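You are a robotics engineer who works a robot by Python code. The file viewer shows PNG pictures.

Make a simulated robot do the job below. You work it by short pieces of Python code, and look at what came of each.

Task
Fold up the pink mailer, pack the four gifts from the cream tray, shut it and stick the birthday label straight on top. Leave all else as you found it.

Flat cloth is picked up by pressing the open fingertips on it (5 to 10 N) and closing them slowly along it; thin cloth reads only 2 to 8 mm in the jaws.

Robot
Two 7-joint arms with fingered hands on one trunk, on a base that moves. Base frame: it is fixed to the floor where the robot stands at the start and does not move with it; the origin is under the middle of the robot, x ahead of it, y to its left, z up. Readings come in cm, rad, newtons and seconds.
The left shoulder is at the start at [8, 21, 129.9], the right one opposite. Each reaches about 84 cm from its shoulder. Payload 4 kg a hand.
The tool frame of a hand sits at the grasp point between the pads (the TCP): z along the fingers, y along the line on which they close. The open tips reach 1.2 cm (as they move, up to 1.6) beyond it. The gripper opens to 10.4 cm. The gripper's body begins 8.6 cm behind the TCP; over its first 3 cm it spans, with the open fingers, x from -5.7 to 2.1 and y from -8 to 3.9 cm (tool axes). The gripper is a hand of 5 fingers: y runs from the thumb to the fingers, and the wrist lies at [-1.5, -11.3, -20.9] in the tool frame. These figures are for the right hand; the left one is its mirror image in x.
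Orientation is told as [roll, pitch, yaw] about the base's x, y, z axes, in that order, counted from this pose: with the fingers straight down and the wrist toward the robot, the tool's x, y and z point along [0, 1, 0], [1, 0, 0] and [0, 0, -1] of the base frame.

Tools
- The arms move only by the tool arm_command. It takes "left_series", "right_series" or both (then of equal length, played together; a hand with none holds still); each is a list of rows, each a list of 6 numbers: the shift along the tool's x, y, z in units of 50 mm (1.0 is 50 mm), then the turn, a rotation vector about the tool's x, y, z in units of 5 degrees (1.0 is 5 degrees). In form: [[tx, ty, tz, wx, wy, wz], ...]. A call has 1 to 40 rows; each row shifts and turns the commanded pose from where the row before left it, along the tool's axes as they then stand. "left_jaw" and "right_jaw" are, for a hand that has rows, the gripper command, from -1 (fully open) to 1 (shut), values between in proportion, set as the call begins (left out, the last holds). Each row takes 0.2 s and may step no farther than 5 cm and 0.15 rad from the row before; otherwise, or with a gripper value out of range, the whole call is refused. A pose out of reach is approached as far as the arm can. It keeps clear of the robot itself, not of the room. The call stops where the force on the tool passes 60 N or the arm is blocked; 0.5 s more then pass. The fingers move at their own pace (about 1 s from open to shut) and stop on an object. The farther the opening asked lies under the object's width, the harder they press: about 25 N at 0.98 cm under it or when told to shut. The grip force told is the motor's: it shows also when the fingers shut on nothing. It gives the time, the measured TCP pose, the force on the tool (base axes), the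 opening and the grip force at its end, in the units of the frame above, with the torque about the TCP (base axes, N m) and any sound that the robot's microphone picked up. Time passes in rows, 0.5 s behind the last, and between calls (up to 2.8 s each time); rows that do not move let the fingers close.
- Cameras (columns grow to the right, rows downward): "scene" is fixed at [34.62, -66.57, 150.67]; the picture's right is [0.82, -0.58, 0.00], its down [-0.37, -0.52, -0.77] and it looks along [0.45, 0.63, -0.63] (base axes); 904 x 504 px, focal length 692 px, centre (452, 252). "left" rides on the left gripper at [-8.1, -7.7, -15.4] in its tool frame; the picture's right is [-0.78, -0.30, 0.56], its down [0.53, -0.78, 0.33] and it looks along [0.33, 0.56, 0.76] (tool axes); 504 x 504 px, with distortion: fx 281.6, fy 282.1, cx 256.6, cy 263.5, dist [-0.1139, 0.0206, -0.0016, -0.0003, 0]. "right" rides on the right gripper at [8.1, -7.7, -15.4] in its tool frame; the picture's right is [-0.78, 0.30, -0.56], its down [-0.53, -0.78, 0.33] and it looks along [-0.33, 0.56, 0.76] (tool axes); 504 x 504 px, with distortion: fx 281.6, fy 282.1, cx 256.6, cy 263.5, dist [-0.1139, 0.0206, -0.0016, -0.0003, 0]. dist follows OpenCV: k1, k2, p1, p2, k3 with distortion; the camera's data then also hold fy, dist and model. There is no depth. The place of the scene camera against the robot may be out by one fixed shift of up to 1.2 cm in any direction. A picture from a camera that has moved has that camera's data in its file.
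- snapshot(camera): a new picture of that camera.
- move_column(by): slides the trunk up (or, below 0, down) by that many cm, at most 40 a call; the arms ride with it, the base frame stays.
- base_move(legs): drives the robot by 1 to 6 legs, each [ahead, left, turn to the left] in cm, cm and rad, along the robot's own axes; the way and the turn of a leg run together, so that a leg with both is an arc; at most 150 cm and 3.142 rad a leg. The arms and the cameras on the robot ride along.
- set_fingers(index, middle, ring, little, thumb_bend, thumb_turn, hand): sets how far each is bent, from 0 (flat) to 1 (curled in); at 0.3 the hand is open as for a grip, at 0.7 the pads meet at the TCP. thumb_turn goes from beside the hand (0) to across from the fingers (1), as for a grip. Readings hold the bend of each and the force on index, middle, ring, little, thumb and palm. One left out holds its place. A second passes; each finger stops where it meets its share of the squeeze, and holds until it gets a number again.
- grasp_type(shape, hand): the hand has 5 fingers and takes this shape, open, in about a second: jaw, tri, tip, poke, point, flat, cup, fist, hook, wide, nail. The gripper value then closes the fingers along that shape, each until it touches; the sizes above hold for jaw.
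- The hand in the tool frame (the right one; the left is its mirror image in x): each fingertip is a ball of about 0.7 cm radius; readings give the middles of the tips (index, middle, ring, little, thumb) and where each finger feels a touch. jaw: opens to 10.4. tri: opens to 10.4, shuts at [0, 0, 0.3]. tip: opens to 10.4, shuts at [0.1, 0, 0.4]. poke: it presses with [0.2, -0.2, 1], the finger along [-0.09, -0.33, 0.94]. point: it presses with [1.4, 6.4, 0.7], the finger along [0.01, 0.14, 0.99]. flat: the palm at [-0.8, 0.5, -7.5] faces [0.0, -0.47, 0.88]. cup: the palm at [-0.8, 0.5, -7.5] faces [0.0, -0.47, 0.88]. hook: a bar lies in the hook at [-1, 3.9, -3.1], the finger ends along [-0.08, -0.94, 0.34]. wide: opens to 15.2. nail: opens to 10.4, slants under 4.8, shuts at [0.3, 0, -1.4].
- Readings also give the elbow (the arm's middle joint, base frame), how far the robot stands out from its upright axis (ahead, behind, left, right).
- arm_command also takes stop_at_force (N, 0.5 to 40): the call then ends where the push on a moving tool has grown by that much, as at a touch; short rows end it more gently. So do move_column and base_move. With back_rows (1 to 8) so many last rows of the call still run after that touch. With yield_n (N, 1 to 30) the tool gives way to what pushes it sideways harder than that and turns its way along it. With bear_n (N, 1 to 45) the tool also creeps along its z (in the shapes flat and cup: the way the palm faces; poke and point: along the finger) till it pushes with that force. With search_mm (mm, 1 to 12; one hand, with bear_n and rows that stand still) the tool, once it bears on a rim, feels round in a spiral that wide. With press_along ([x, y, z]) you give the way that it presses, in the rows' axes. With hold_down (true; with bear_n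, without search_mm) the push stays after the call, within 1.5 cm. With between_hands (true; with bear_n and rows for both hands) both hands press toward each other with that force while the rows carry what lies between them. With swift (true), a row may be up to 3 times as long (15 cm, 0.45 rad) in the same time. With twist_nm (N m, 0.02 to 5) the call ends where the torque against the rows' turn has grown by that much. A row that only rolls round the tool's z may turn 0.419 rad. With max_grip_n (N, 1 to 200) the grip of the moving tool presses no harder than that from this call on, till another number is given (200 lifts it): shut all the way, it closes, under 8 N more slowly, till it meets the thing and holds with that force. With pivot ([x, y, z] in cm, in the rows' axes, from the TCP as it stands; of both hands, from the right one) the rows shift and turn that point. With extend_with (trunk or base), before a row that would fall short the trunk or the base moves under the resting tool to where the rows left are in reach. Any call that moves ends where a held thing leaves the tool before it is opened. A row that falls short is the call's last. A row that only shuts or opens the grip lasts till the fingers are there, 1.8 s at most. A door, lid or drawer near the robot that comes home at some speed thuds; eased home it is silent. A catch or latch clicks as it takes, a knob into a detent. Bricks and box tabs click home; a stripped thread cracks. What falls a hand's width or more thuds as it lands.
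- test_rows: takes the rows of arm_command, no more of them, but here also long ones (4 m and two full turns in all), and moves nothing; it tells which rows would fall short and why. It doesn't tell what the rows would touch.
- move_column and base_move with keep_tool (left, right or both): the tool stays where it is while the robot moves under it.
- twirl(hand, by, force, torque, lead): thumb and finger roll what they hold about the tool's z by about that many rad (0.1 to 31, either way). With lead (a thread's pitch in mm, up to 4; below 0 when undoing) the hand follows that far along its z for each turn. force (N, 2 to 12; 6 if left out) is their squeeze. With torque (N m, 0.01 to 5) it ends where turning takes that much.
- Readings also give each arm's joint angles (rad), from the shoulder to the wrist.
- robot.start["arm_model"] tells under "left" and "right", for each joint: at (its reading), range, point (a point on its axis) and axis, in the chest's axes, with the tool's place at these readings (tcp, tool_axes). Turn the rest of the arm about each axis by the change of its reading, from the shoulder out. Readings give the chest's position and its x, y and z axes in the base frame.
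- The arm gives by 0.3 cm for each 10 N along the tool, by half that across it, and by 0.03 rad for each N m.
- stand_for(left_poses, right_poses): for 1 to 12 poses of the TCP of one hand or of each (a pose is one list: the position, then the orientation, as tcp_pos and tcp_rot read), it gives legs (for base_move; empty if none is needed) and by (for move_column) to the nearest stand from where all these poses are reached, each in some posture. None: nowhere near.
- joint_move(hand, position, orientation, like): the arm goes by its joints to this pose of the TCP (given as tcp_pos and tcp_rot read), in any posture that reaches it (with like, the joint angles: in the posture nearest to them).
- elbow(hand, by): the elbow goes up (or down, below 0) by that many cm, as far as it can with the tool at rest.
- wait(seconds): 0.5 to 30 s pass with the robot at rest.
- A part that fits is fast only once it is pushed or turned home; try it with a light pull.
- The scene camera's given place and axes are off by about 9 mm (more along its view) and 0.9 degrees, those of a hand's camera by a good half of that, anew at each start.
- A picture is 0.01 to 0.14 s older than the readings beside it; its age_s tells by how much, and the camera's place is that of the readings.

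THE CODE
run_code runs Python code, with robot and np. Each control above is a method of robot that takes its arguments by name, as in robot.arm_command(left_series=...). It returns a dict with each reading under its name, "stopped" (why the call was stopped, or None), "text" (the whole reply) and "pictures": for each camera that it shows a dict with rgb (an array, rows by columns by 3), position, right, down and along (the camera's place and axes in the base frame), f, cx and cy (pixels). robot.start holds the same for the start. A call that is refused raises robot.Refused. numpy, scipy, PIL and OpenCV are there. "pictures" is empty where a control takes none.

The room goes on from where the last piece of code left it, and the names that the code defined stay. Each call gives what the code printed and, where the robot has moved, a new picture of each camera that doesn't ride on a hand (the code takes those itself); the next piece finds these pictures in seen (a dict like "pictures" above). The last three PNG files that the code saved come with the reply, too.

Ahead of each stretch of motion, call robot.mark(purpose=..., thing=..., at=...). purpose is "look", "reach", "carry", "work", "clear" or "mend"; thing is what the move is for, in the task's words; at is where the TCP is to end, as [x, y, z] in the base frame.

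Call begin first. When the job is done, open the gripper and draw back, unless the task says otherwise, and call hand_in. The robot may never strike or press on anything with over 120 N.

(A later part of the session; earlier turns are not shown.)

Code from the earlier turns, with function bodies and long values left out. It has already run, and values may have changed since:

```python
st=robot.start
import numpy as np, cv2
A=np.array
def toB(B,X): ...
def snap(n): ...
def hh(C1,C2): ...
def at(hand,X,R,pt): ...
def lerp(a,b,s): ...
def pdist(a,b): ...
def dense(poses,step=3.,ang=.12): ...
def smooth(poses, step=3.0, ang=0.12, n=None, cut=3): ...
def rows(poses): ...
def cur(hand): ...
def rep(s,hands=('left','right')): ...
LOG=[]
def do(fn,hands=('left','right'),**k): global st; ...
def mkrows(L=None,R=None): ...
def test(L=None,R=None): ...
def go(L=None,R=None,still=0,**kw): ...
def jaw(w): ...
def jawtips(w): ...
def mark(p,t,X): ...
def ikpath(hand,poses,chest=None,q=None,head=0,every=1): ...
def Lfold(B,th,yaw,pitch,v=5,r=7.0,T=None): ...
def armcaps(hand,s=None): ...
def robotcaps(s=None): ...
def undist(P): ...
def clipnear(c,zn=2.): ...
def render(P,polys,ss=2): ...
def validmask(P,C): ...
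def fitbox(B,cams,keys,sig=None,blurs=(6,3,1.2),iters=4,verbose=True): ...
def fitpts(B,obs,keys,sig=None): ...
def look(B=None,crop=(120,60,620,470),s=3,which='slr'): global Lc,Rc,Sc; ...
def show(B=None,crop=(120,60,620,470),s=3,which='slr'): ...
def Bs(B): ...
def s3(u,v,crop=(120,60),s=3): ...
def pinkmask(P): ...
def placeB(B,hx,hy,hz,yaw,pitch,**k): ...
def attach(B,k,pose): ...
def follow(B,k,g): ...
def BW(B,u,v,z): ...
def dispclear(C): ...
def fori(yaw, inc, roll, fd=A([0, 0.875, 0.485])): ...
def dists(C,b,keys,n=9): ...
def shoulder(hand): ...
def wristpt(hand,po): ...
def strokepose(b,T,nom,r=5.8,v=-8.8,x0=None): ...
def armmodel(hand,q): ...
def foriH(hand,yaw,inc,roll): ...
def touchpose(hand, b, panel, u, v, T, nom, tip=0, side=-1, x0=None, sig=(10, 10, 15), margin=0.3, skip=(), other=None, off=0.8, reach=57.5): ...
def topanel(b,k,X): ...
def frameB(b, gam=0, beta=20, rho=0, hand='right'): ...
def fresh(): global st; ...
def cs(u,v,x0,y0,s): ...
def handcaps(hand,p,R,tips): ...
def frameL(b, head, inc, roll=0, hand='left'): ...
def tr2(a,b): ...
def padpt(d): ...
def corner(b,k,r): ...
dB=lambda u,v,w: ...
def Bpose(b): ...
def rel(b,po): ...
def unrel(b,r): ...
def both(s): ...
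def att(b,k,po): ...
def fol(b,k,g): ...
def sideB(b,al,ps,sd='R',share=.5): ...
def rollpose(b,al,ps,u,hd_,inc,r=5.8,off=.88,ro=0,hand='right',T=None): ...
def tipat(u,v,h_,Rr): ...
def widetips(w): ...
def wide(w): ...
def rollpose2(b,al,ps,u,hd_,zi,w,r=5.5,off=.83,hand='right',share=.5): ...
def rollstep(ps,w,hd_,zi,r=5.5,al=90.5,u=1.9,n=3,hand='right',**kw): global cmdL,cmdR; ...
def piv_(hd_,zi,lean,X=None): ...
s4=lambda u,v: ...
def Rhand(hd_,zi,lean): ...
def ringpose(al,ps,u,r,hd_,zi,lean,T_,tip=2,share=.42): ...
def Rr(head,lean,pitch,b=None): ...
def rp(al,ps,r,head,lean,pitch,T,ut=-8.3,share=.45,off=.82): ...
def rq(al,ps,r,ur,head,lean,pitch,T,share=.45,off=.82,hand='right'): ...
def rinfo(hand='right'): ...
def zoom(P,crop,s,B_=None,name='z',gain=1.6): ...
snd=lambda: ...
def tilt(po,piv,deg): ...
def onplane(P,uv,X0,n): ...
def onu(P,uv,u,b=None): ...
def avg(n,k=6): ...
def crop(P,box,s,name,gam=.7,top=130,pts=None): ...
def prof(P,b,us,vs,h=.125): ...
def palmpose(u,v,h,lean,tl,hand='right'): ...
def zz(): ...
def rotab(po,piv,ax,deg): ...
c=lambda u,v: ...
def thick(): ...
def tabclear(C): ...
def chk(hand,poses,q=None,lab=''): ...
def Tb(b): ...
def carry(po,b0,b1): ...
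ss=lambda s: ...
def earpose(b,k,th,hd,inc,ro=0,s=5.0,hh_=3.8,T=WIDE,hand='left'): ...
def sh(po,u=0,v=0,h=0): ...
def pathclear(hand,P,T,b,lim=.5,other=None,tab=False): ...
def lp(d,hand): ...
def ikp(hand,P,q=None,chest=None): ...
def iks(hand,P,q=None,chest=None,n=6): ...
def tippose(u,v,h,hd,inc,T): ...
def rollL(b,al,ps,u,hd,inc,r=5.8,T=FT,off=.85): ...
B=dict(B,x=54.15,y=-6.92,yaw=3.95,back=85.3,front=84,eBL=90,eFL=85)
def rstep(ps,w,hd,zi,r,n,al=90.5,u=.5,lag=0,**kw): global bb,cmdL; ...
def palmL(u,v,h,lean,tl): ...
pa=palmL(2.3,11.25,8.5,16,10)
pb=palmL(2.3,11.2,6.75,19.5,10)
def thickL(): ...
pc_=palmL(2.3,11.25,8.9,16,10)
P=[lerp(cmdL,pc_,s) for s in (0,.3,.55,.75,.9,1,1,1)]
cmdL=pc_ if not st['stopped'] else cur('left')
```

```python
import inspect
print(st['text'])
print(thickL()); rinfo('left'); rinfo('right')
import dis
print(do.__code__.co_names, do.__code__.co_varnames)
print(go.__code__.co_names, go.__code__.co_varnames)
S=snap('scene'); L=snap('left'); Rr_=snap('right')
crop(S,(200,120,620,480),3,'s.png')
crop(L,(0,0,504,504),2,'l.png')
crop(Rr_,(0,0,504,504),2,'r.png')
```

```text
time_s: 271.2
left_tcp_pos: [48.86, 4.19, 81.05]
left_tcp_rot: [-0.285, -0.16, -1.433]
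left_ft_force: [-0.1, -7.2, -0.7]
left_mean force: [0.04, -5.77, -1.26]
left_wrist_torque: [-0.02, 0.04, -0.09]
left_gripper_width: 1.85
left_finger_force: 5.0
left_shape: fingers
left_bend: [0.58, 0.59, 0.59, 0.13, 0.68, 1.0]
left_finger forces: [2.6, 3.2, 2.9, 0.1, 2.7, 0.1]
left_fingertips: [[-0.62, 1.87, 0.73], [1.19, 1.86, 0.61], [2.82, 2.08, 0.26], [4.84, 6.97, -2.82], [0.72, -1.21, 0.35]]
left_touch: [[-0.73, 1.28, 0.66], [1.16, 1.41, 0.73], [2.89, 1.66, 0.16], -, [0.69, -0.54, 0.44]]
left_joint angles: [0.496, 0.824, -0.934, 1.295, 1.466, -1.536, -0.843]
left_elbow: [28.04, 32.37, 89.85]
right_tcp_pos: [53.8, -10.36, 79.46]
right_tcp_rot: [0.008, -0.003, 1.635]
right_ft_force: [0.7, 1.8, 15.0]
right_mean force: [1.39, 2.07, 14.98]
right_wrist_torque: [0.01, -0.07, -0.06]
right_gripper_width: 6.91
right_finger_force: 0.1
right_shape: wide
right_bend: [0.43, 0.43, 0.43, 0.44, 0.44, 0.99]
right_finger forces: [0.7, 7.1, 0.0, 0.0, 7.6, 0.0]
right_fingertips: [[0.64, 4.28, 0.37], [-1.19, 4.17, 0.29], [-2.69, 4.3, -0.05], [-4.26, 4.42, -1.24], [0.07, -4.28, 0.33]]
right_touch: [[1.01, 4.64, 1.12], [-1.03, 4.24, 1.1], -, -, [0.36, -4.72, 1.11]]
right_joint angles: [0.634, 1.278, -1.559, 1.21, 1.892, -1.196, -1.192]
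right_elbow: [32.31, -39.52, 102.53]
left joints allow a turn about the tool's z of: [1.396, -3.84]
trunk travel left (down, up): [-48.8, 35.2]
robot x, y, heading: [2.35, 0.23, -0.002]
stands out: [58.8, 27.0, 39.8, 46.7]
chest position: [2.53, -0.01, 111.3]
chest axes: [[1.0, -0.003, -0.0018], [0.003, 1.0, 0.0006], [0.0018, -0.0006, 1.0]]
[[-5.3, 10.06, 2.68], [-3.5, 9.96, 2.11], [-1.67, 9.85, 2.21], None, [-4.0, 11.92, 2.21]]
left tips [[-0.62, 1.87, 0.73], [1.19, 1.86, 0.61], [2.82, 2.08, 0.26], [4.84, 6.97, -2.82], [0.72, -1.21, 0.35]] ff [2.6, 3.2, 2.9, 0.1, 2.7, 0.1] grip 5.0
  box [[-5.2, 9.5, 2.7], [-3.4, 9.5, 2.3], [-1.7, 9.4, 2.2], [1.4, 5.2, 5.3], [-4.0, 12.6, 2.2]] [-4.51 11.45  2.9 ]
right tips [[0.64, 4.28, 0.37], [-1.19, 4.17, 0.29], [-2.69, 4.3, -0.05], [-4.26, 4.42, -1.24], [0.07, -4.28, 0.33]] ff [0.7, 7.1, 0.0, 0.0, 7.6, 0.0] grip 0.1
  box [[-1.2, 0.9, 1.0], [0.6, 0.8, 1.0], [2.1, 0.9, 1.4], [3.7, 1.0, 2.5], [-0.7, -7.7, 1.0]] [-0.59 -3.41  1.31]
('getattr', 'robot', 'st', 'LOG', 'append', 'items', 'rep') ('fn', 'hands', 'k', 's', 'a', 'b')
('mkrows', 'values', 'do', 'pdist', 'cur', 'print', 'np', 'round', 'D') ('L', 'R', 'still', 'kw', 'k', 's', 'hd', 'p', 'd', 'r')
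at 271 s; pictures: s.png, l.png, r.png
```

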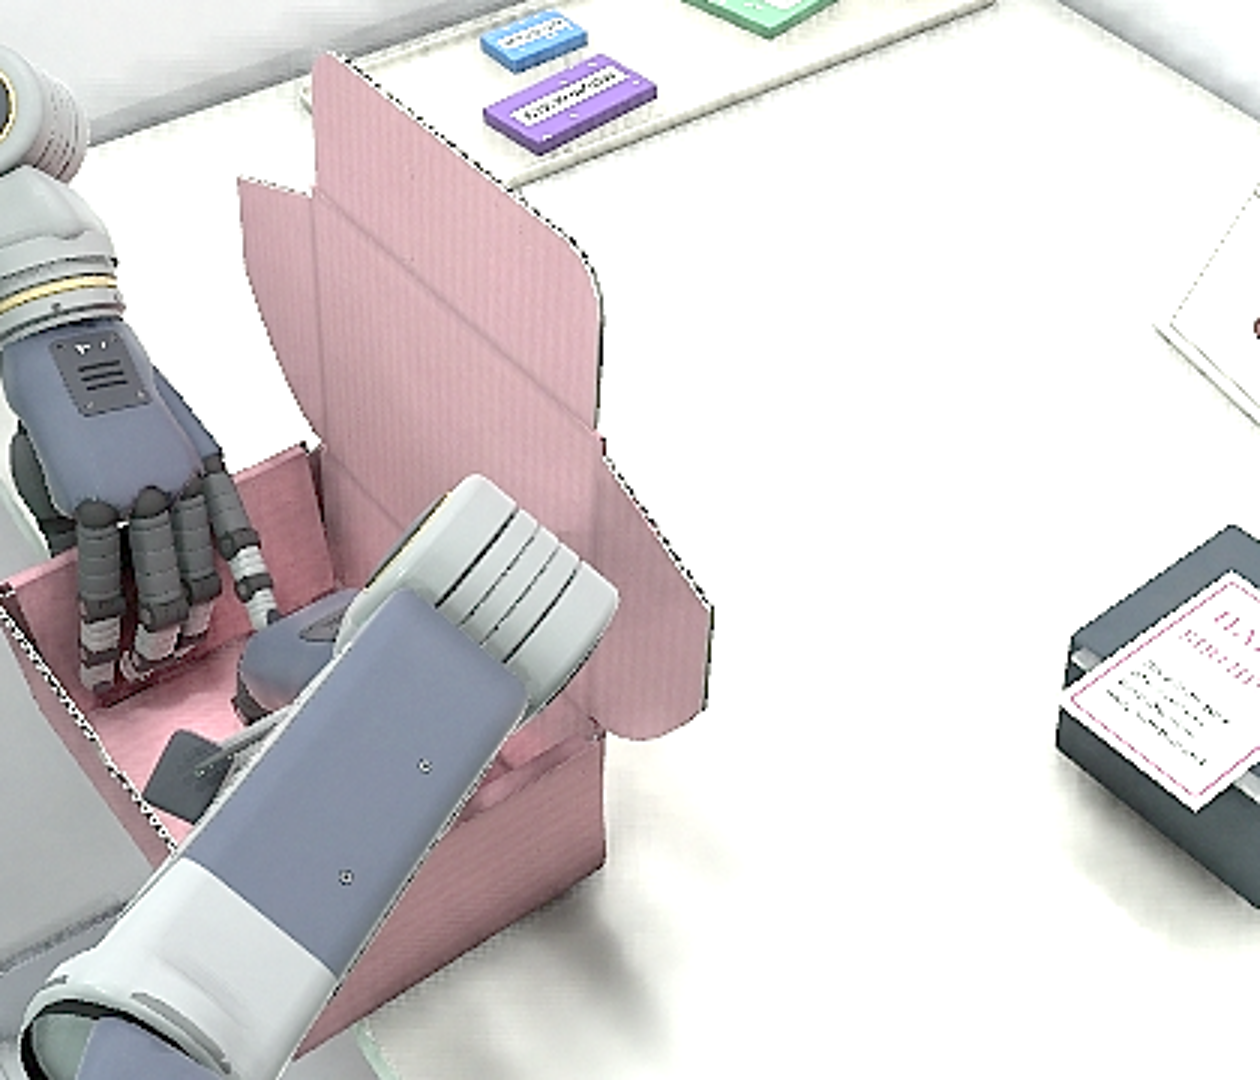

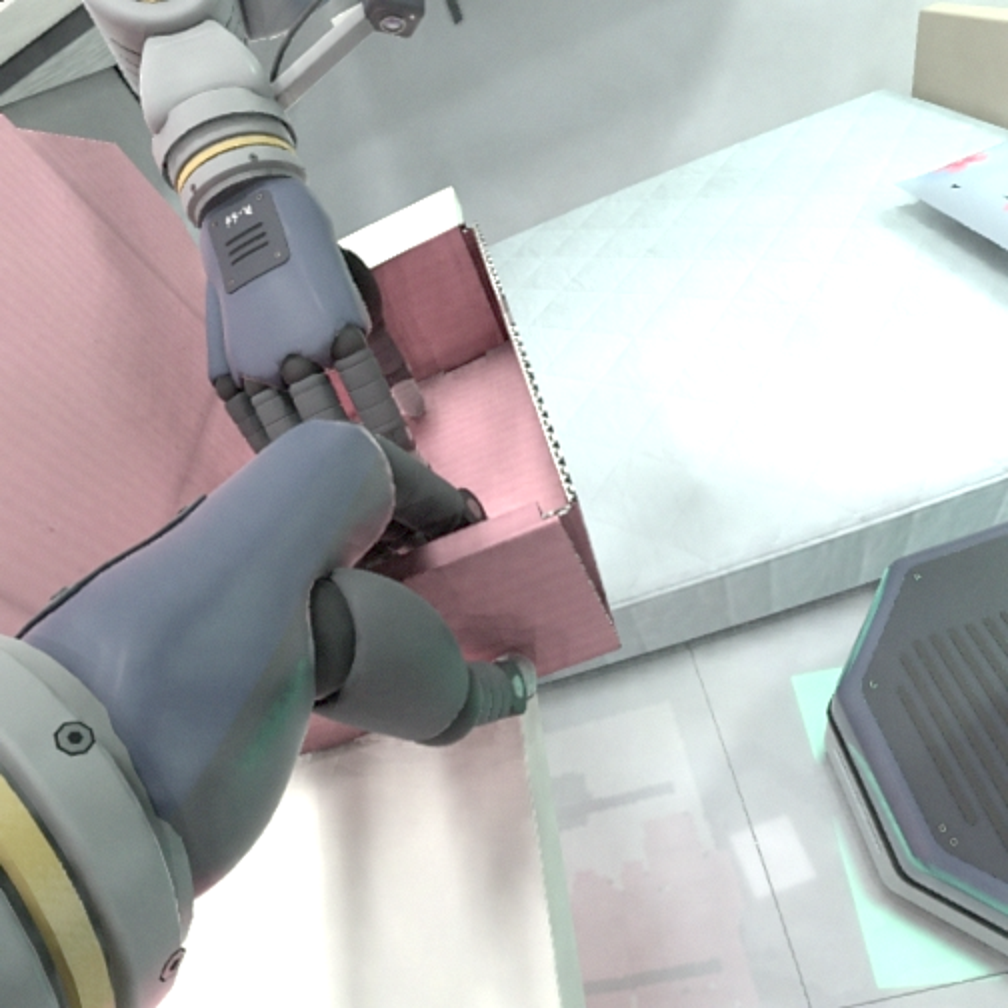

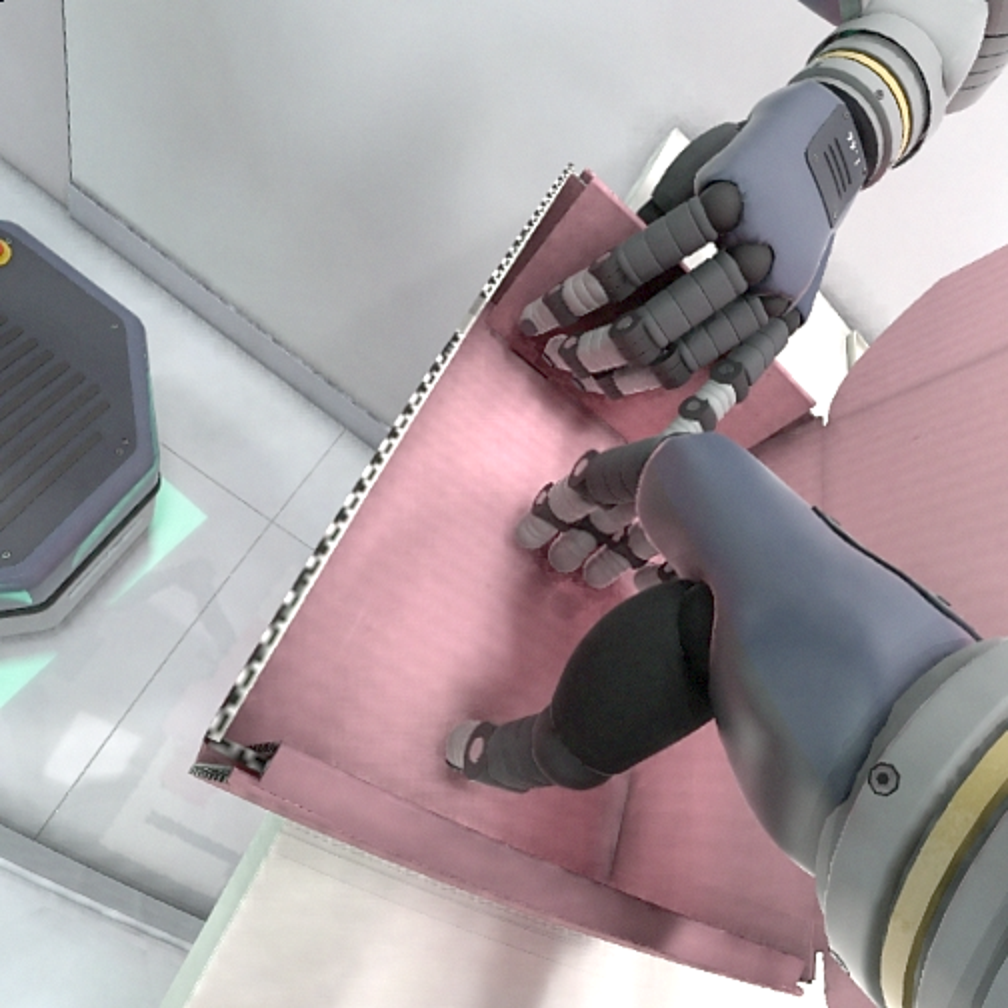

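```python
Ra=avg('right',6)
crop(Ra,(230,70,430,250),6,'r.png',gam=.6,top=110)
Sa=avg('scene',6)
crop(Sa,(200,250,340,370),9,'s.png',gam=.6,top=130)
for l in LOG[-14:]:
    print(str(l)[:400])
```

```text
('arm_command', {'left_series': [[0.0232, 0.00122, -0.11549, 0.44332, 0.49386, 0.37112], [0.05622, -0.00812, -0.22865, 0.88665, 0.98771, 0.74223], [0.07442, -0.0298, -0.22154, 0.88665, 0.98771, 0.74223], [0.09045, -0.05192, -0.21126, 0.88665, 0.98771, 0.74223], [0.10402, -0.07408, -0.19798, 0.88665, 0.98771, 0.74223], [0.11465, -0.0955, -0.18087, 0.88665, 0.98771, 0.74223], [0.11559, -0.10563, -0.
('arm_command', {'left_series': [[-0.02634, -0.14914, -0.11539, -5e-05, 4e-05, 0.00017], [-0.05367, -0.30148, -0.22627, -0.0062, 0.00524, 0.0227], [-0.06438, -0.33199, -0.17202, -0.07455, 0.06307, 0.27317], [-0.08563, -0.36193, -0.07984, -0.17942, 0.1518, 0.65746], [-0.10835, -0.35962, -0.0627, -0.20315, 0.17187, 0.74441], [-0.13499, -0.35159, -0.05444, -0.20529, 0.17369, 0.75227], [-0.18176, -0.3
('arm_command', {'left_series': [[-0.10939, 0.01119, -0.003, 0.0, 0.0, 0.0], [0.06229, -0.16419, -0.2425, -0.1244, -0.07848, -0.36917], [-0.09073, -0.22283, -0.29666, -0.47373, -0.29658, -1.40093], [-0.14227, -0.17837, -0.18456, -0.52797, -0.25716, -1.38846], [-0.22083, -0.18773, -0.03207, -0.7391, -0.11196, -1.30734], [-0.25381, -0.22094, 0.056, -0.86588, -0.02865, -1.23458], [-0.23146, -0.26076,
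('set_fingers', {'hand': 'left', 'index': 0, 'middle': 0, 'ring': 0, 'little': 0.3}, {'stopped': None, 'text': 'time_s: 246.6\nleft_tcp_pos: [37.75, 22.81, 68.84]\nleft_tcp_rot: [0.004, -0.578, -0.756]\nleft_ft_force: [-0.2, 0.3, 0.2]\nleft_mean force: [0.11, 0.01, -0.02]\nleft_wrist_torque: [0.03, 0.0, 0.0]\nleft_gripper_width: 16.56\nleft_finger_force: 0.0\nleft_shape: fingers\nleft_bend: [0.0, 
('arm_command', {'left_series': [[0.28934, 0.24155, 0.10917, 0.0, -0.01063, 0.01636], [0.28979, 0.24114, 0.1089, -0.0, -0.01063, 0.01636], [0.01381, 0.10646, -0.14449, -2e-05, -0.0193, 0.02972], [0.04736, 0.23195, -0.27101, -0.00659, -0.07067, 0.10852], [0.03392, 0.27714, -0.22644, -0.05072, -0.08154, 0.12372], [0.0245, 0.29802, -0.2006, -0.07379, -0.0825, 0.1246], [0.00833, 0.31507, -0.17219, -0.
('arm_command', {'left_series': [[-0.0283, 0.1172, 0.00805, -0.0374, -0.04758, 0.06557], [-0.0552, 0.23467, 0.0171, -0.0748, -0.09517, 0.13115], [-0.05237, 0.23516, 0.01913, -0.07482, -0.09518, 0.13115], [-0.05016, 0.2348, 0.02689, -0.07751, -0.09605, 0.13165], [-0.05077, 0.22524, 0.06912, -0.09505, -0.10046, 0.13298], [-0.04959, 0.21057, 0.10769, -0.10947, -0.10229, 0.13131], [-0.04655, 0.20833, 
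('arm_command', {'left_series': [[-0.00708, 0.06656, -0.01023, 0.29969, -0.07661, 0.18497], [-0.00608, 0.06637, -0.01193, 0.29969, -0.07661, 0.18497], [-0.0051, 0.06613, -0.01362, 0.29969, -0.07661, 0.18497], [-0.00413, 0.06582, -0.01532, 0.29969, -0.07661, 0.18497], [-0.00318, 0.06546, -0.01701, 0.29969, -0.07661, 0.18497], [-0.00224, 0.06504, -0.0187, 0.29969, -0.07661, 0.18497]], 'left_jaw': -1
('arm_command', {'left_series': [[0.0, 0.0, 0.0, 0.0, 0.0, 0.0], [0.02517, 0.04267, 0.01202, 0.27415, -0.05961, 0.26889], [0.02622, 0.04235, 0.01087, 0.27415, -0.05961, 0.26889], [0.02727, 0.04196, 0.00973, 0.27415, -0.05961, 0.26889], [0.02829, 0.04153, 0.00858, 0.27415, -0.05961, 0.26889], [0.02931, 0.04105, 0.00744, 0.27415, -0.05961, 0.26889], [0.0303, 0.04051, 0.00631, 0.27415, -0.05961, 0.26
('arm_command', {'left_series': [[0.0, 0.0, 0.0, 0.0, 0.0, 0.0], [-0.01233, 0.00676, 0.05239, 0.14277, -0.01121, 0.14246], [-0.01219, 0.00756, 0.05232, 0.14277, -0.01121, 0.14246], [-0.01204, 0.00836, 0.05223, 0.14277, -0.01121, 0.14246], [-0.01188, 0.00916, 0.05213, 0.14277, -0.01121, 0.14246], [-0.01171, 0.00996, 0.05202, 0.14277, -0.01121, 0.14246], [-0.01153, 0.01075, 0.05191, 0.14277, -0.0112
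('arm_command', {'left_series': [[0.0, 0.0, 0.0, 0.0, 0.0, 0.0], [-0.06603, -0.01707, 0.03813, -0.18108, -0.40989, 0.03225], [-0.06468, -0.01751, 0.04019, -0.18108, -0.40989, 0.03225], [-0.06326, -0.01798, 0.0422, -0.18108, -0.40989, 0.03225], [-0.06176, -0.01849, 0.04415, -0.18108, -0.40989, 0.03225], [-0.0602, -0.01903, 0.04603, -0.18108, -0.40989, 0.03225], [-0.05858, -0.0196, 0.04785, -0.18108
('set_fingers', {'hand': 'left', 'little': 0.12, 'index': 0.62, 'middle': 0.62, 'ring': 0.62, 'thumb_bend': 0.6}, {'stopped': None, 'text': 'time_s: 266.5\nleft_tcp_pos: [48.83, 4.18, 82.44]\nleft_tcp_rot: [-0.283, -0.164, -1.429]\nleft_ft_force: [1.8, -3.9, 2.4]\nleft_mean force: [0.89, -3.08, 2.36]\nleft_wrist_torque: [-0.08, -0.01, -0.01]\nleft_gripper_width: 2.87\nleft_finger_force: 1.6\nleft_
('arm_command', {'left_series': [[0.04735, -0.02755, 0.16093, 0.0, 0.0, 0.0], [0.04735, -0.02755, 0.16093, 0.0, 0.0, 0.0], [0.00096, -0.00939, 0.06773, 0.00301, -0.17232, -0.03039], [0.002, -0.00937, 0.06771, 0.00301, -0.17232, -0.03039], [0.00305, -0.00934, 0.06767, 0.00301, -0.17232, -0.03039], [0.00409, -0.00931, 0.06762, 0.00301, -0.17232, -0.03039], [0.0, 0.0, 0.0, 0.0, 0.0, 0.0]], 'max_grip_
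('set_fingers', {'hand': 'left', 'index': 0.74, 'middle': 0.74, 'ring': 0.74, 'thumb_bend': 0.72}, {'stopped': None, 'text': 'time_s: 269.7\nleft_tcp_pos: [48.69, 3.85, 80.16]\nleft_tcp_rot: [-0.322, -0.176, -1.436]\nleft_ft_force: [2.3, -8.8, 17.9]\nleft_mean force: [2.25, -8.91, 18.1]\nleft_wrist_torque: [-0.13, -0.63, -0.21]\nleft_gripper_width: 2.16\nleft_finger_force: 15.5\nleft_shape: finger
('arm_command', {'left_series': [[-0.01423, 0.01493, -0.10334, -0.00361, 0.20678, 0.03647], [-0.01027, 0.0125, -0.08632, -0.00301, 0.17232, 0.03039], [-0.00715, 0.01004, -0.06917, -0.00241, 0.13785, 0.02431], [-0.00472, 0.00755, -0.05193, -0.0018, 0.10339, 0.01823], [-0.00283, 0.00505, -0.03465, -0.0012, 0.06893, 0.01216], [0.0, 0.0, 0.0, 0.0, 0.0, 0.0], [0.0, 0.0, 0.0, 0.0, 0.0, 0.0]], 'max_grip_
at 271 s; pictures: r.png, s.png
```

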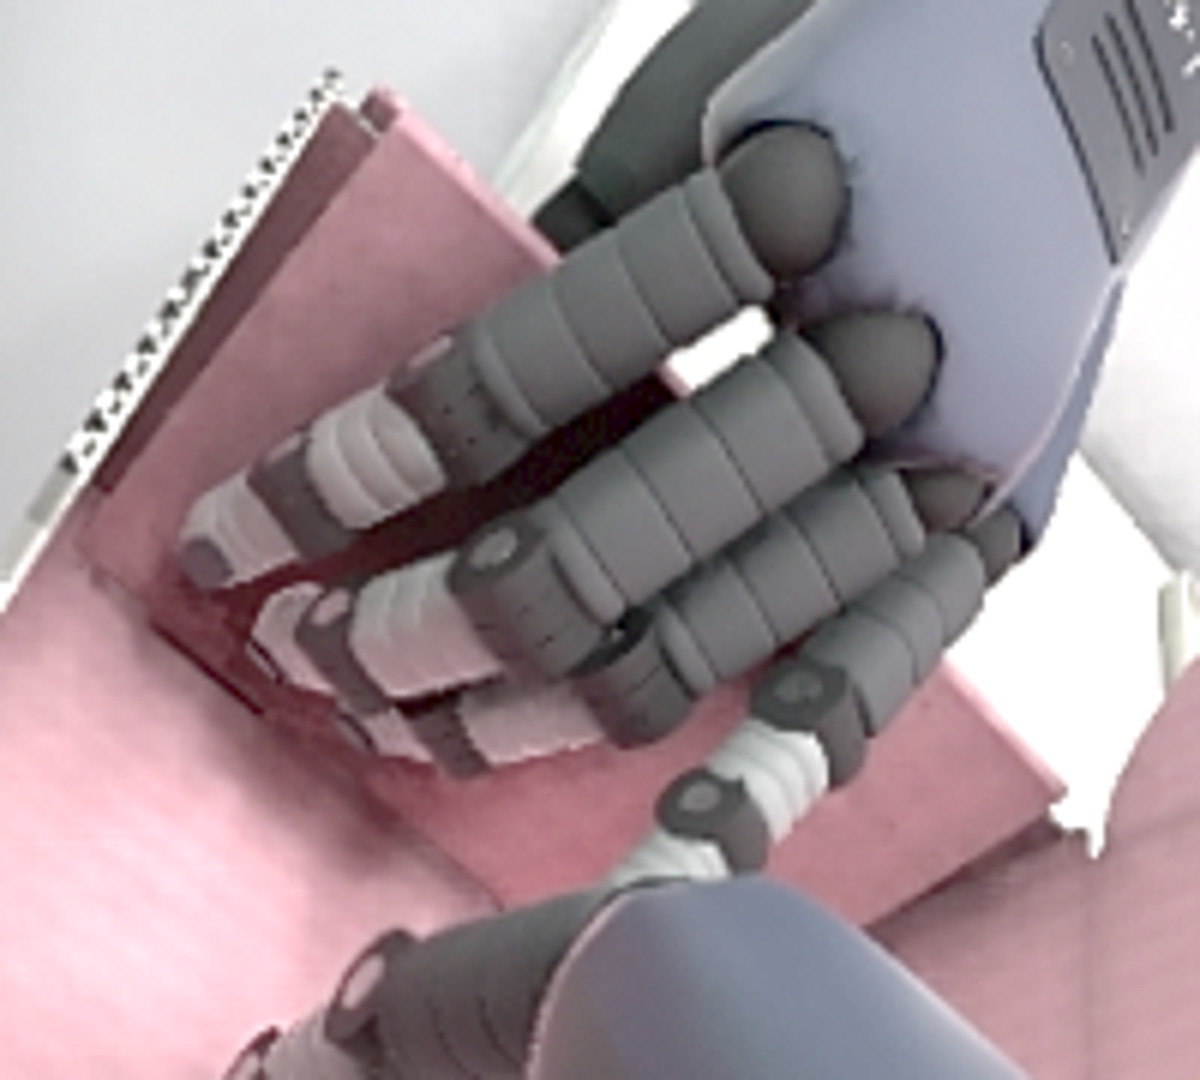

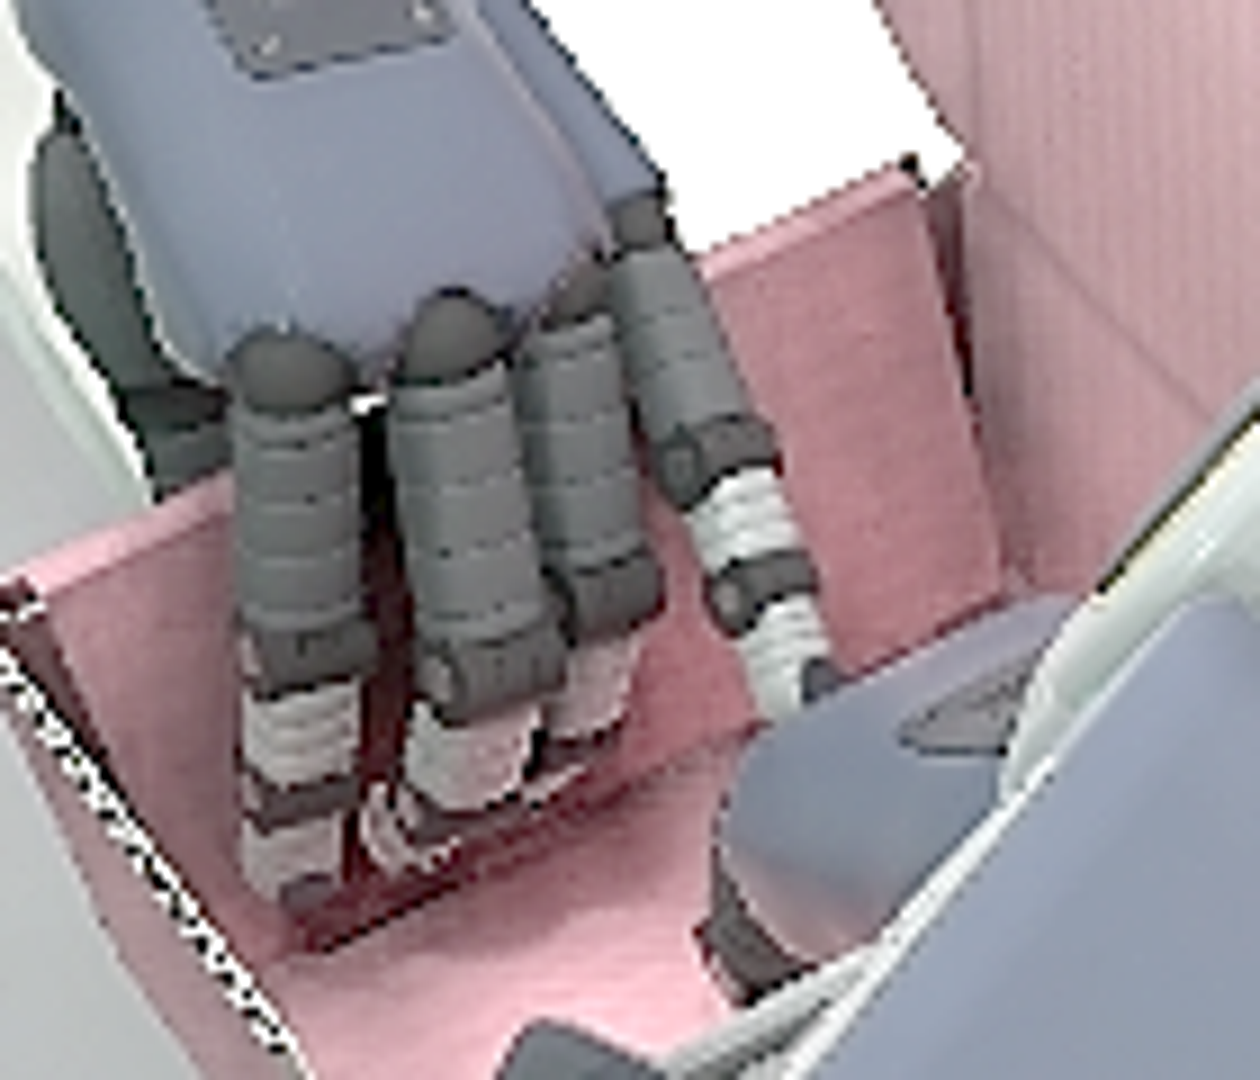

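```python
mark('work','pink mailer: left inner wall tabs',cmdL[0])
s=do('arm_command',hands=('left',),left_series=[[0]*6],max_grip_n=30)
s=do('set_fingers',hands=('left','right'),hand='left',index=.76,middle=.76,ring=.76,thumb_bend=.73)
print(thickL()); rinfo('left'); snd(); print(st['left_bend'])
Ra=avg('right',4)
crop(Ra,(230,70,430,250),5,'r.png',gam=.6,top=110)
```

```text
t 271.9 stopped: None
  left p [48.75, 4.49, 80.98] rpy [-16.2  -9.2 -82.2] F [-0.4, 0.4, -2.2] w 1.36 ff [3.4, 4.9, 4.6, 0.0, 13.5, 0.1] elb [28.08, 32.33, 90.38] q [ 0.5   0.82 -0.93  1.29  1.46 -1.54 -0.85]
  > left_mean force: [0.32, -3.66, -1.56]
  > left_touch: [[-0.67, 1.34, 0.71], [1.21, 1.46, 0.68], [2.88, 1.51, 0.2], -, [0.4, -0.18, 0.35]]
  > right_mean force: [0.79, 0.53, 15.37]
  > right_touch: [[1.03, 4.48, 1.11], [-0.95, 4.22, 1.1], -, -, [0.41, -4.82, 1.05]]
  > left joints allow a turn about the tool's z of: [1.396, -3.84]
t 273.3 stopped: None
  left p [48.78, 4.21, 80.99] rpy [-16.3  -9.2 -82. ] F [0.5, -0.1, -0.6] w 0.87 ff [3.2, 3.0, 3.1, 0.0, 8.3, 0.1] elb [28.08, 32.33, 90.38] q [ 0.5   0.83 -0.93  1.3   1.46 -1.54 -0.84]
  right p [53.76, -10.19, 79.43] rpy [ 0.5 -0.1 93.8] F [-0.5, 2.1, 14.5] w 6.89 ff [2.0, 7.1, 0.0, 0.1, 6.4, 0.0] elb [32.31, -39.52, 102.53] q [ 0.63  1.28 -1.56  1.21  1.89 -1.2  -1.19]
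  > left_mean force: [0.89, -3.97, -1.49]
  > left_touch: [[-0.41, 0.4, 0.4], [1.1, 0.52, 0.35], [2.84, 0.57, -0.05], -, [0.63, -0.61, 0.5]]
  > right_mean force: [0.27, 1.43, 15.46]
  > right_touch: [[0.94, 4.55, 1.06], [-1.01, 4.25, 1.06], -, -, [0.37, -4.51, 1.21]]
[[-5.06, 11.0, 2.64], [-3.59, 10.93, 2.29], [-1.81, 10.99, 2.19], None, [-4.16, 12.0, 2.09]]
left tips [[-0.52, 0.87, 0.37], [1.1, 1.03, 0.47], [2.81, 1.11, 0.1], [4.84, 6.97, -2.82], [0.62, -1.04, 0.35]] ff [3.2, 3.0, 3.1, 0.0, 8.3, 0.1] grip 8.8
  box [[-5.1, 10.5, 2.8], [-3.6, 10.4, 2.3], [-1.8, 10.4, 2.1], [1.3, 5.2, 5.3], [-4.2, 12.5, 2.2]] [-4.59 11.47  2.84]
[]
[0.68, 0.67, 0.67, 0.13, 0.72, 1.0]
at 273 s; pictures: scene, r.png
```

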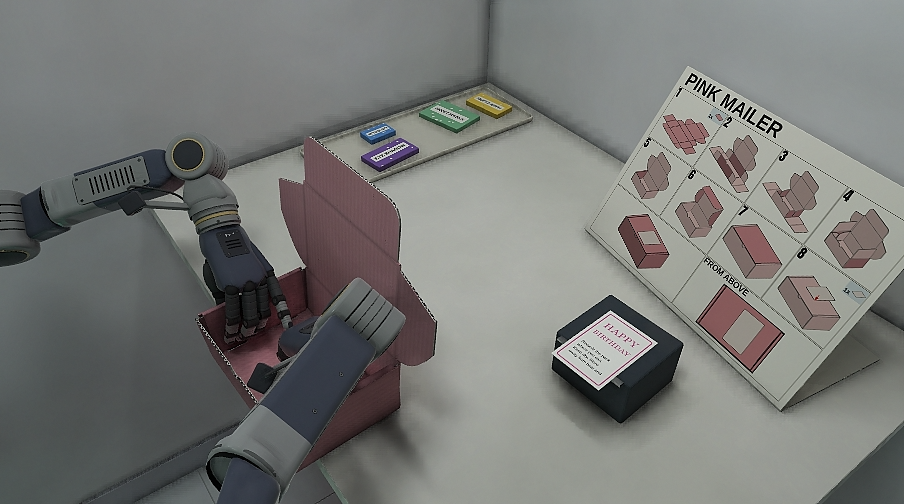

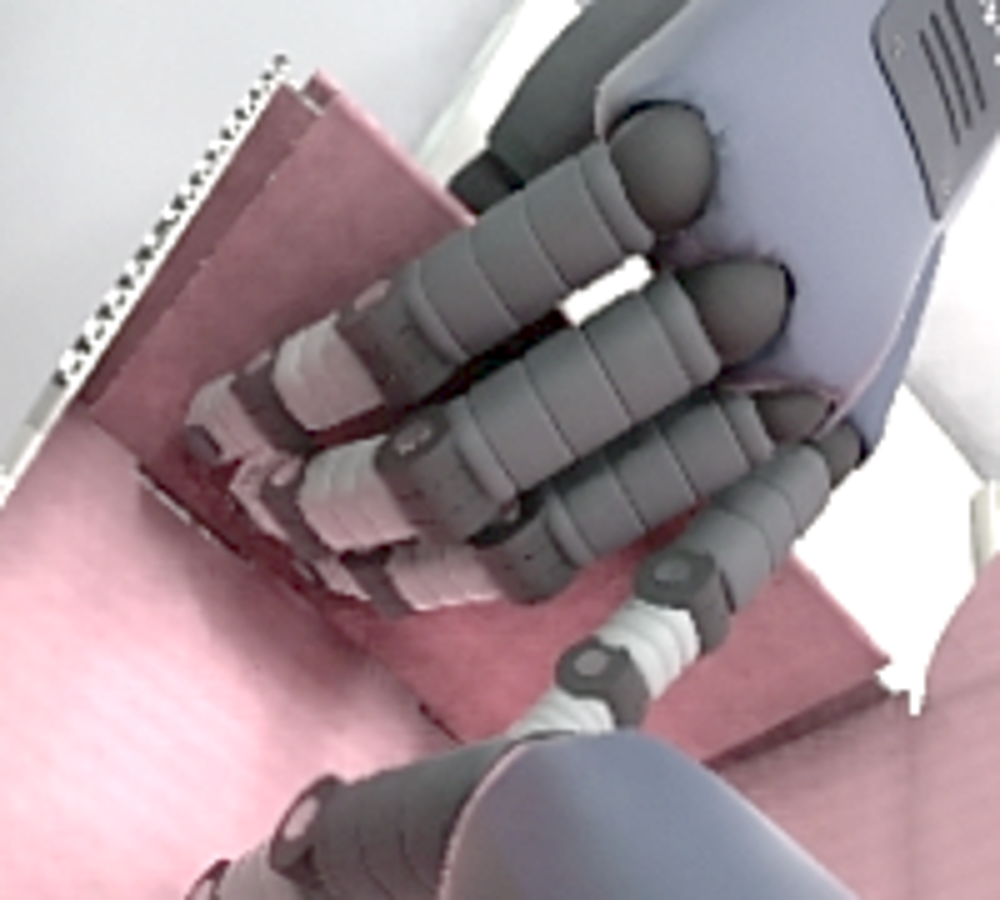

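```python
ks=set()
for l in LOG:
    if len(l)>2 and isinstance(l[2],dict):
        for ln in l[2].get('text','').split('\n'): ks.add(ln.split(':')[0][:60])
print(ks)
tgt=palmL(2.3,11.3,6.9,19.5,10)
P=[lerp(cmdL,tgt,t) for t in np.linspace(0,1,9)]
mark('work','pink mailer: left inner wall tabs',tgt[0])
s=go(L=P,still=2); cmdL=tgt
print(thickL()); rinfo('left'); snd(); print(st['left_bend'])
Ra=avg('right',4)
crop(Ra,(230,70,430,250),5,'r.png',gam=.6,top=110)
```

```text
{'stopped in row 7 (right hand)', 'right_fingertips', 'left_touch', 'stopped in leg 1', 'left_finger_force', 'left_tcp_rot', 'right_finger forces', 'left_wrist_torque', "right joints allow a turn about the tool's z of", 'left_fingertips', 'right_touch', 'right_gripper_width', 'stopped in row 12 (right hand)', 'right_mean force', 'right_finger_force', 'stopped in row 5 (right hand)', 'left_elbow', 'stopped in row 3 (right hand)', 'right_joint angles', 'trunk travel left (down, up)', 'stands out', "left joints allow a turn about the tool's z of", 'left_finger forces', 'left_ft_force', 'left_bend', 'right_tcp_rot', 'right_shape', 'left_gripper_width', 'left_mean force', 'left_shape', 'chest axes', 'right_wrist_torque', 'time_s', 'stopped in row 9 (right hand)', 'right_ft_force', 'right_elbow', 'robot x, y, heading', 'left_joint angles', 'left_tcp_pos', 'right_tcp_pos', 'right_bend', 'chest position', 'stopped in row 6 (right hand)'}
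t 275.6 stopped: None
  left p [48.72, 4.15, 80.52] rpy [-18.4  -9.7 -81.9] F [1.4, -4.5, 18.9] w 0.93 ff [4.3, 5.7, 6.0, 4.9, 12.9, 0.0] elb [27.99, 31.81, 89.75] q [ 0.48  0.82 -0.92  1.25  1.48 -1.55 -0.86]
  > left_mean force: [0.97, -4.17, 19.68]
  > left_touch: [[-0.5, 0.23, 0.28], [1.06, 0.43, 0.4], [2.67, 0.56, 0.07], [5.06, 1.77, -7.52], [1.06, -0.58, 0.22]]
  > right_mean force: [1.16, 2.07, 15.8]
  > right_touch: [[1.06, 4.47, 1.09], [-0.97, 4.25, 1.04], -, -, [0.39, -4.6, 1.08]]
  > left joints allow a turn about the tool's z of: [1.222, -3.84]
  > heard: click, click
  err left [ 0.31 -0.28  1.17] 1.7
[[-5.2, 11.13, 2.3], [-3.74, 10.94, 1.74], [-2.1, 10.89, 1.57], [2.56, 11.13, 8.13], [-3.75, 11.96, 1.74]]
left tips [[-0.6, 0.72, 0.42], [1.15, 0.74, 0.5], [2.68, 0.88, 0.06], [4.84, 6.97, -2.82], [0.94, -1.08, 0.16]] ff [4.3, 5.7, 6.0, 4.9, 12.9, 0.0] grip 16.9
  box [[-5.3, 10.6, 2.3], [-3.7, 10.6, 1.7], [-2.1, 10.6, 1.6], [1.3, 5.2, 4.7], [-3.9, 12.5, 1.7]] [-4.65 11.42  2.37]
['heard: click, click']
[0.7, 0.68, 0.68, 0.13, 0.66, 1.0]
at 276 s; pictures: scene, r.png
```

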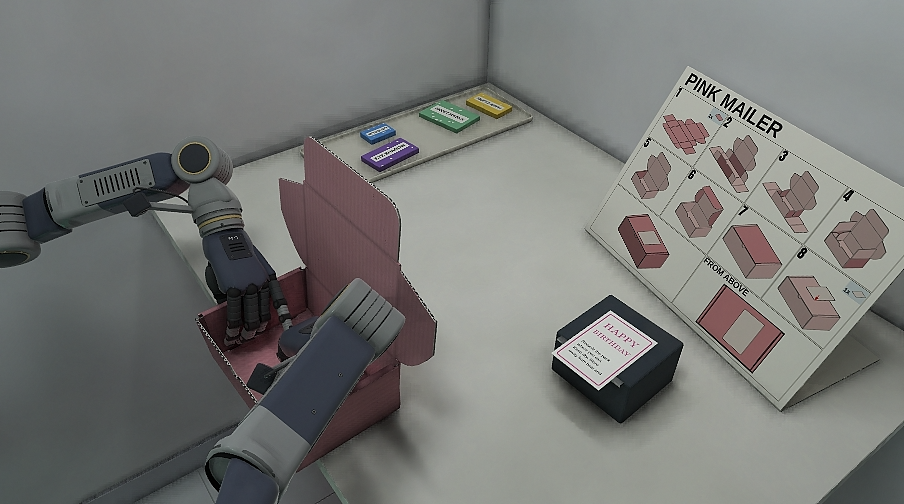

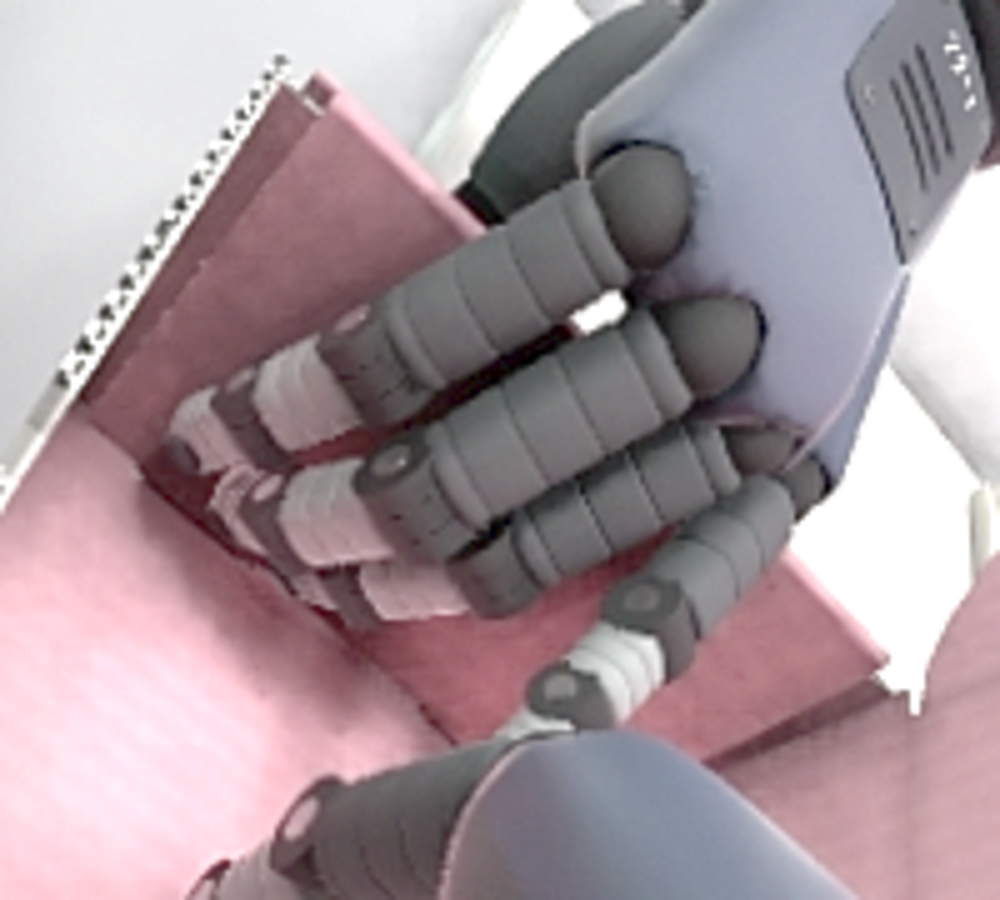

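```python
La=avg('left',6); Ra=avg('right',6); Sa=avg('scene',6)
crop(La,(150,80,290,210),8,'l.png',gam=.55,top=120)
crop(Ra,(80,340,440,504),5,'r.png',gam=.6,top=120)
crop(Sa,(280,300,440,480),7,'s.png',gam=.6,top=130)
for i,l in enumerate(LOG):
    if len(l)>2 and isinstance(l[2],dict) and 'text' in l[2]:
        r=l[2]
        if 150<r['time_s']<240: print(i,l[0],r['time_s'],r.get('right_tcp_pos'),r.get('right_mean force'),r.get('right_gripper_width'),r.get('right_finger forces'),r['stopped'], {k:v for k,v in l[1].items() if 'series' not in k})
```

```text
55 set_fingers 151.4 [53.81, -14.19, 82.59] [0.09, 0.29, 9.61] 16.55 [0.2, 0.1, 0.0, 9.1, 0.0, 1.2] None {'index': 0, 'middle': 0, 'ring': 0, 'hand': 'right'}
56 arm_command 152.8 [53.18, -15.05, 83.99] None 16.55 [0.0, 0.1, 0.1, 0.1, 0.0, 0.0] stopped in row 5 (right hand): the held thing left the tool; the commanded pose is now the measured one {}
57 arm_command 156.9 [40.93, -31.75, 69.23] None 16.55 [0.1, 0.0, 0.0, 0.1, 0.1, 0.1] None {}
58 arm_command 159.6 [44.62, -28.28, 79.88] None 16.43 [0.7, 0.5, 0.0, 0.0, 0.1, 0.1] None {}
59 arm_command 162.1 [49.76, -19.09, 84.68] None 16.44 [0.0, 0.6, 0.0, 0.0, 0.1, 0.1] None {}
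60 arm_command 164.4 [50.49, -15.86, 84.44] None 16.89 [0.0, 2.0, 0.0, 0.1, 0.0, 0.0] None {}
61 arm_command 166.8 [52.58, -14.45, 83.59] None 15.22 [0.6, 3.1, 0.0, 0.1, 0.1, 0.0] None {'right_jaw': -1}
62 arm_command 167.9 [52.92, -13.84, 83.74] None 13.02 [8.4, 5.7, 1.2, 0.0, 0.0, 0.0] None {'right_jaw': -0.6447368421052633, 'max_grip_n': 12}
63 arm_command 172.3 [48.5, -6.39, 84.83] None 12.49 [0.2, 0.9, 0.0, 0.0, 0.0, 0.1] None {}
64 arm_command 173.4 [48.69, -5.44, 84.34] None 12.53 [0.0, 2.3, 0.0, 0.1, 0.1, 0.1] None {}
65 arm_command 174.5 [50.27, -5.3, 85.07] None 10.08 [0.0, 0.7, 0.0, 0.0, 0.9, 0.1] None {'right_jaw': -0.1578947368421053}
66 arm_command 177.2 [50.63, -5.37, 83.93] None 4.39 [0.0, 0.0, 1.3, 0.0, 0.6, 0.1] None {'right_jaw': 0.10526315789473684}
67 arm_command 178.7 [50.48, -6.7, 82.8] None 6.71 [0.0, 0.0, 1.0, 0.1, 0.1, 0.0] stopped in row 5 (right hand): the held thing left the tool; the commanded pose is now the measured one {'stop_at_force': 9}
68 arm_command 181.1 [49.79, -13.08, 83.24] None 6.81 [0.1, 0.1, 1.6, 0.1, 0.0, 0.0] None {}
69 arm_command 183.3 [53.18, -15.61, 83.05] None 6.85 [0.2, 1.0, 0.4, 0.1, 0.1, 0.0] None {}
70 arm_command 185.0 [53.66, -15.55, 81.9] [-0.26, 1.02, 0.91] 5.56 [0.8, 0.4, 0.0, 0.1, 0.1, 0.0] None {'right_jaw': 1, 'max_grip_n': 18}
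71 arm_command 188.8 [53.62, -15.7, 81.93] [-0.91, -1.8, 0.12] 2.76 [5.0, 0.9, 0.0, 0.0, 10.6, 0.0] None {'right_jaw': 1}
72 wait 189.4 [53.62, -15.72, 81.91] [-1.53, -4.57, 0.22] 2.54 [5.5, 1.9, 0.0, 0.1, 12.2, 0.1] None {'seconds': 0.5}
73 arm_command 190.8 [53.63, -16.01, 81.2] None 2.33 [6.8, 1.8, 1.1, 0.1, 12.4, 0.0] None {}
74 arm_command 192.9 [53.7, -16.1, 80.93] [-1.03, -7.17, 16.31] 2.01 [10.9, 1.8, 2.7, 0.1, 21.9, 0.1] None {'right_jaw': 1, 'max_grip_n': 32}
75 arm_command 194.8 [53.59, -16.26, 80.1] [-0.07, -3.38, 19.43] 2.06 [11.7, 3.0, 3.7, 0.1, 21.6, 0.0] None {}
76 arm_command 196.3 [53.54, -16.23, 79.99] None 2.08 [5.8, 0.7, 2.1, 7.8, 17.5, 0.1] None {'right_jaw': 1, 'max_grip_n': 18, 'stop_at_force': 18}
77 arm_command 198.0 [53.65, -16.34, 79.63] [-0.43, -2.72, 21.73] 1.99 [5.9, 0.4, 2.0, 9.8, 15.6, 0.0] None {'stop_at_force': 30}
78 set_fingers 199.3 [53.57, -16.3, 79.54] [0.21, -2.97, 20.17] 0.68 [0.1, 0.0, 3.3, 12.5, 14.3, 0.0] None {'hand': 'right', 'index': 0.605, 'middle': 0.595, 'ring': 0.595}
79 set_fingers 200.6 [53.54, -16.57, 79.33] [-0.02, -5.13, 16.92] 0.58 [6.0, 0.0, 4.1, 0.4, 13.6, 0.0] None {'hand': 'right', 'little': 0.12}
80 set_fingers 201.9 [53.41, -16.1, 79.25] [-1.25, 2.32, 13.4] 2.22 [0.0, 0.6, 0.2, 0.0, 10.6, 0.0] None {'hand': 'right', 'thumb_bend': 0.69, 'index': 0.58}
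81 arm_command 206.0 [54.31, -15.83, 80.09] [-0.64, 0.77, 6.56] 3.06 [0.1, 0.1, 0.9, 5.9, 0.4, 0.0] None {}
82 arm_command 206.9 [54.44, -15.91, 80.03] None 3.19 [0.1, 0.6, 0.1, 2.9, 0.0, 0.0] stopped in row 3 (right hand): the held thing left the tool; the commanded pose is now the measured one {}
83 set_fingers 208.3 [54.41, -15.93, 80.08] [-0.29, 0.35, 2.91] 0.78 [4.0, 2.5, 1.0, 3.2, 6.5, 0.0] None {'hand': 'right', 'index': 0.74, 'middle': 0.74, 'ring': 0.74, 'thumb_bend': 0.72}
84 arm_command 210.2 [54.43, -15.64, 79.97] [3.09, 3.18, 18.6] 0.81 [6.4, 2.6, 1.8, 13.0, 10.9, 0.1] None {}
85 set_fingers 211.5 [54.42, -15.94, 79.97] [2.94, 0.71, 17.89] 1.79 [0.1, 0.8, 0.8, 16.9, 7.7, 0.2] None {'hand': 'right', 'index': 0.645, 'middle': 0.6499999999999999, 'ring': 0.6499999999999999}
86 arm_command 213.1 [54.23, -15.86, 79.89] None 1.79 [0.0, 0.0, 2.3, 23.4, 9.8, 1.3] None {}
87 set_fingers 214.4 [54.22, -15.86, 79.89] [0.98, 0.83, 26.0] 1.39 [0.1, 0.3, 0.5, 23.2, 8.7, 1.2] None {'hand': 'right', 'index': 0.685, 'middle': 0.685, 'ring': 0.685}
88 set_fingers 215.4 [54.33, -15.68, 79.88] [1.18, 1.81, 25.54] 1.09 [3.3, 3.6, 2.1, 18.8, 11.3, 1.4] None {'hand': 'right', 'index': 0.705, 'middle': 0.705, 'ring': 0.705}
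89 set_fingers 216.7 [54.3, -15.67, 79.85] [1.75, 3.22, 24.13] 0.9 [3.9, 0.3, 5.8, 20.0, 11.2, 2.0] None {'hand': 'right', 'index': 0.73, 'middle': 0.73, 'ring': 0.73}
90 arm_command 218.2 [54.14, -15.54, 79.99] [0.58, 1.74, 35.7] 0.73 [5.9, 0.0, 5.5, 23.7, 14.7, 7.8] None {}
91 arm_command 218.9 [54.1, -15.52, 80.01] [0.49, 2.36, 35.7] 0.82 [5.2, 0.1, 10.8, 22.6, 14.9, 9.1] None {'max_grip_n': 40}
92 set_fingers 219.8 [54.06, -15.57, 79.96] [0.3, 4.36, 36.26] 0.89 [3.9, 7.5, 9.3, 21.0, 21.2, 9.8] None {'hand': 'right', 'index': 0.78, 'middle': 0.78, 'ring': 0.78}
93 set_fingers 221.1 [54.25, -15.77, 79.92] [0.58, 2.25, 35.82] 2.11 [0.1, 0.0, 0.1, 27.6, 7.9, 8.6] None {'hand': 'right', 'index': 0.62, 'middle': 0.62, 'ring': 0.62}
94 arm_command 222.3 [54.24, -15.77, 80.39] None 1.75 [0.0, 0.0, 0.0, 5.9, 4.3, 0.1] None {}
95 arm_command 223.2 [54.87, -15.77, 82.4] None 3.17 [0.0, 0.1, 0.1, 0.0, 0.0, 0.0] None {'right_jaw': 0.5263157894736842, 'max_grip_n': 12}
96 arm_command 226.5 [55.06, -11.33, 89.17] None 6.95 [0.0, 0.1, 0.0, 0.1, 0.0, 0.0] None {'right_jaw': 0.07894736842105254}
97 arm_command 228.8 [53.68, -10.48, 79.49] None 6.94 [0.0, 4.8, 0.1, 0.0, 2.3, 0.0] None {}
98 grasp_type 229.7 [53.7, -10.47, 79.54] None 7.33 [0.1, 3.5, 0.1, 0.0, 3.8, 0.0] None {'shape': 'wide', 'hand': 'left'}
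99 arm_command 235.9 [53.89, -10.43, 79.42] None 6.94 [0.0, 0.8, 0.0, 0.0, 11.4, 0.0] None {}
at 276 s; pictures: l.png, r.png, s.png
```

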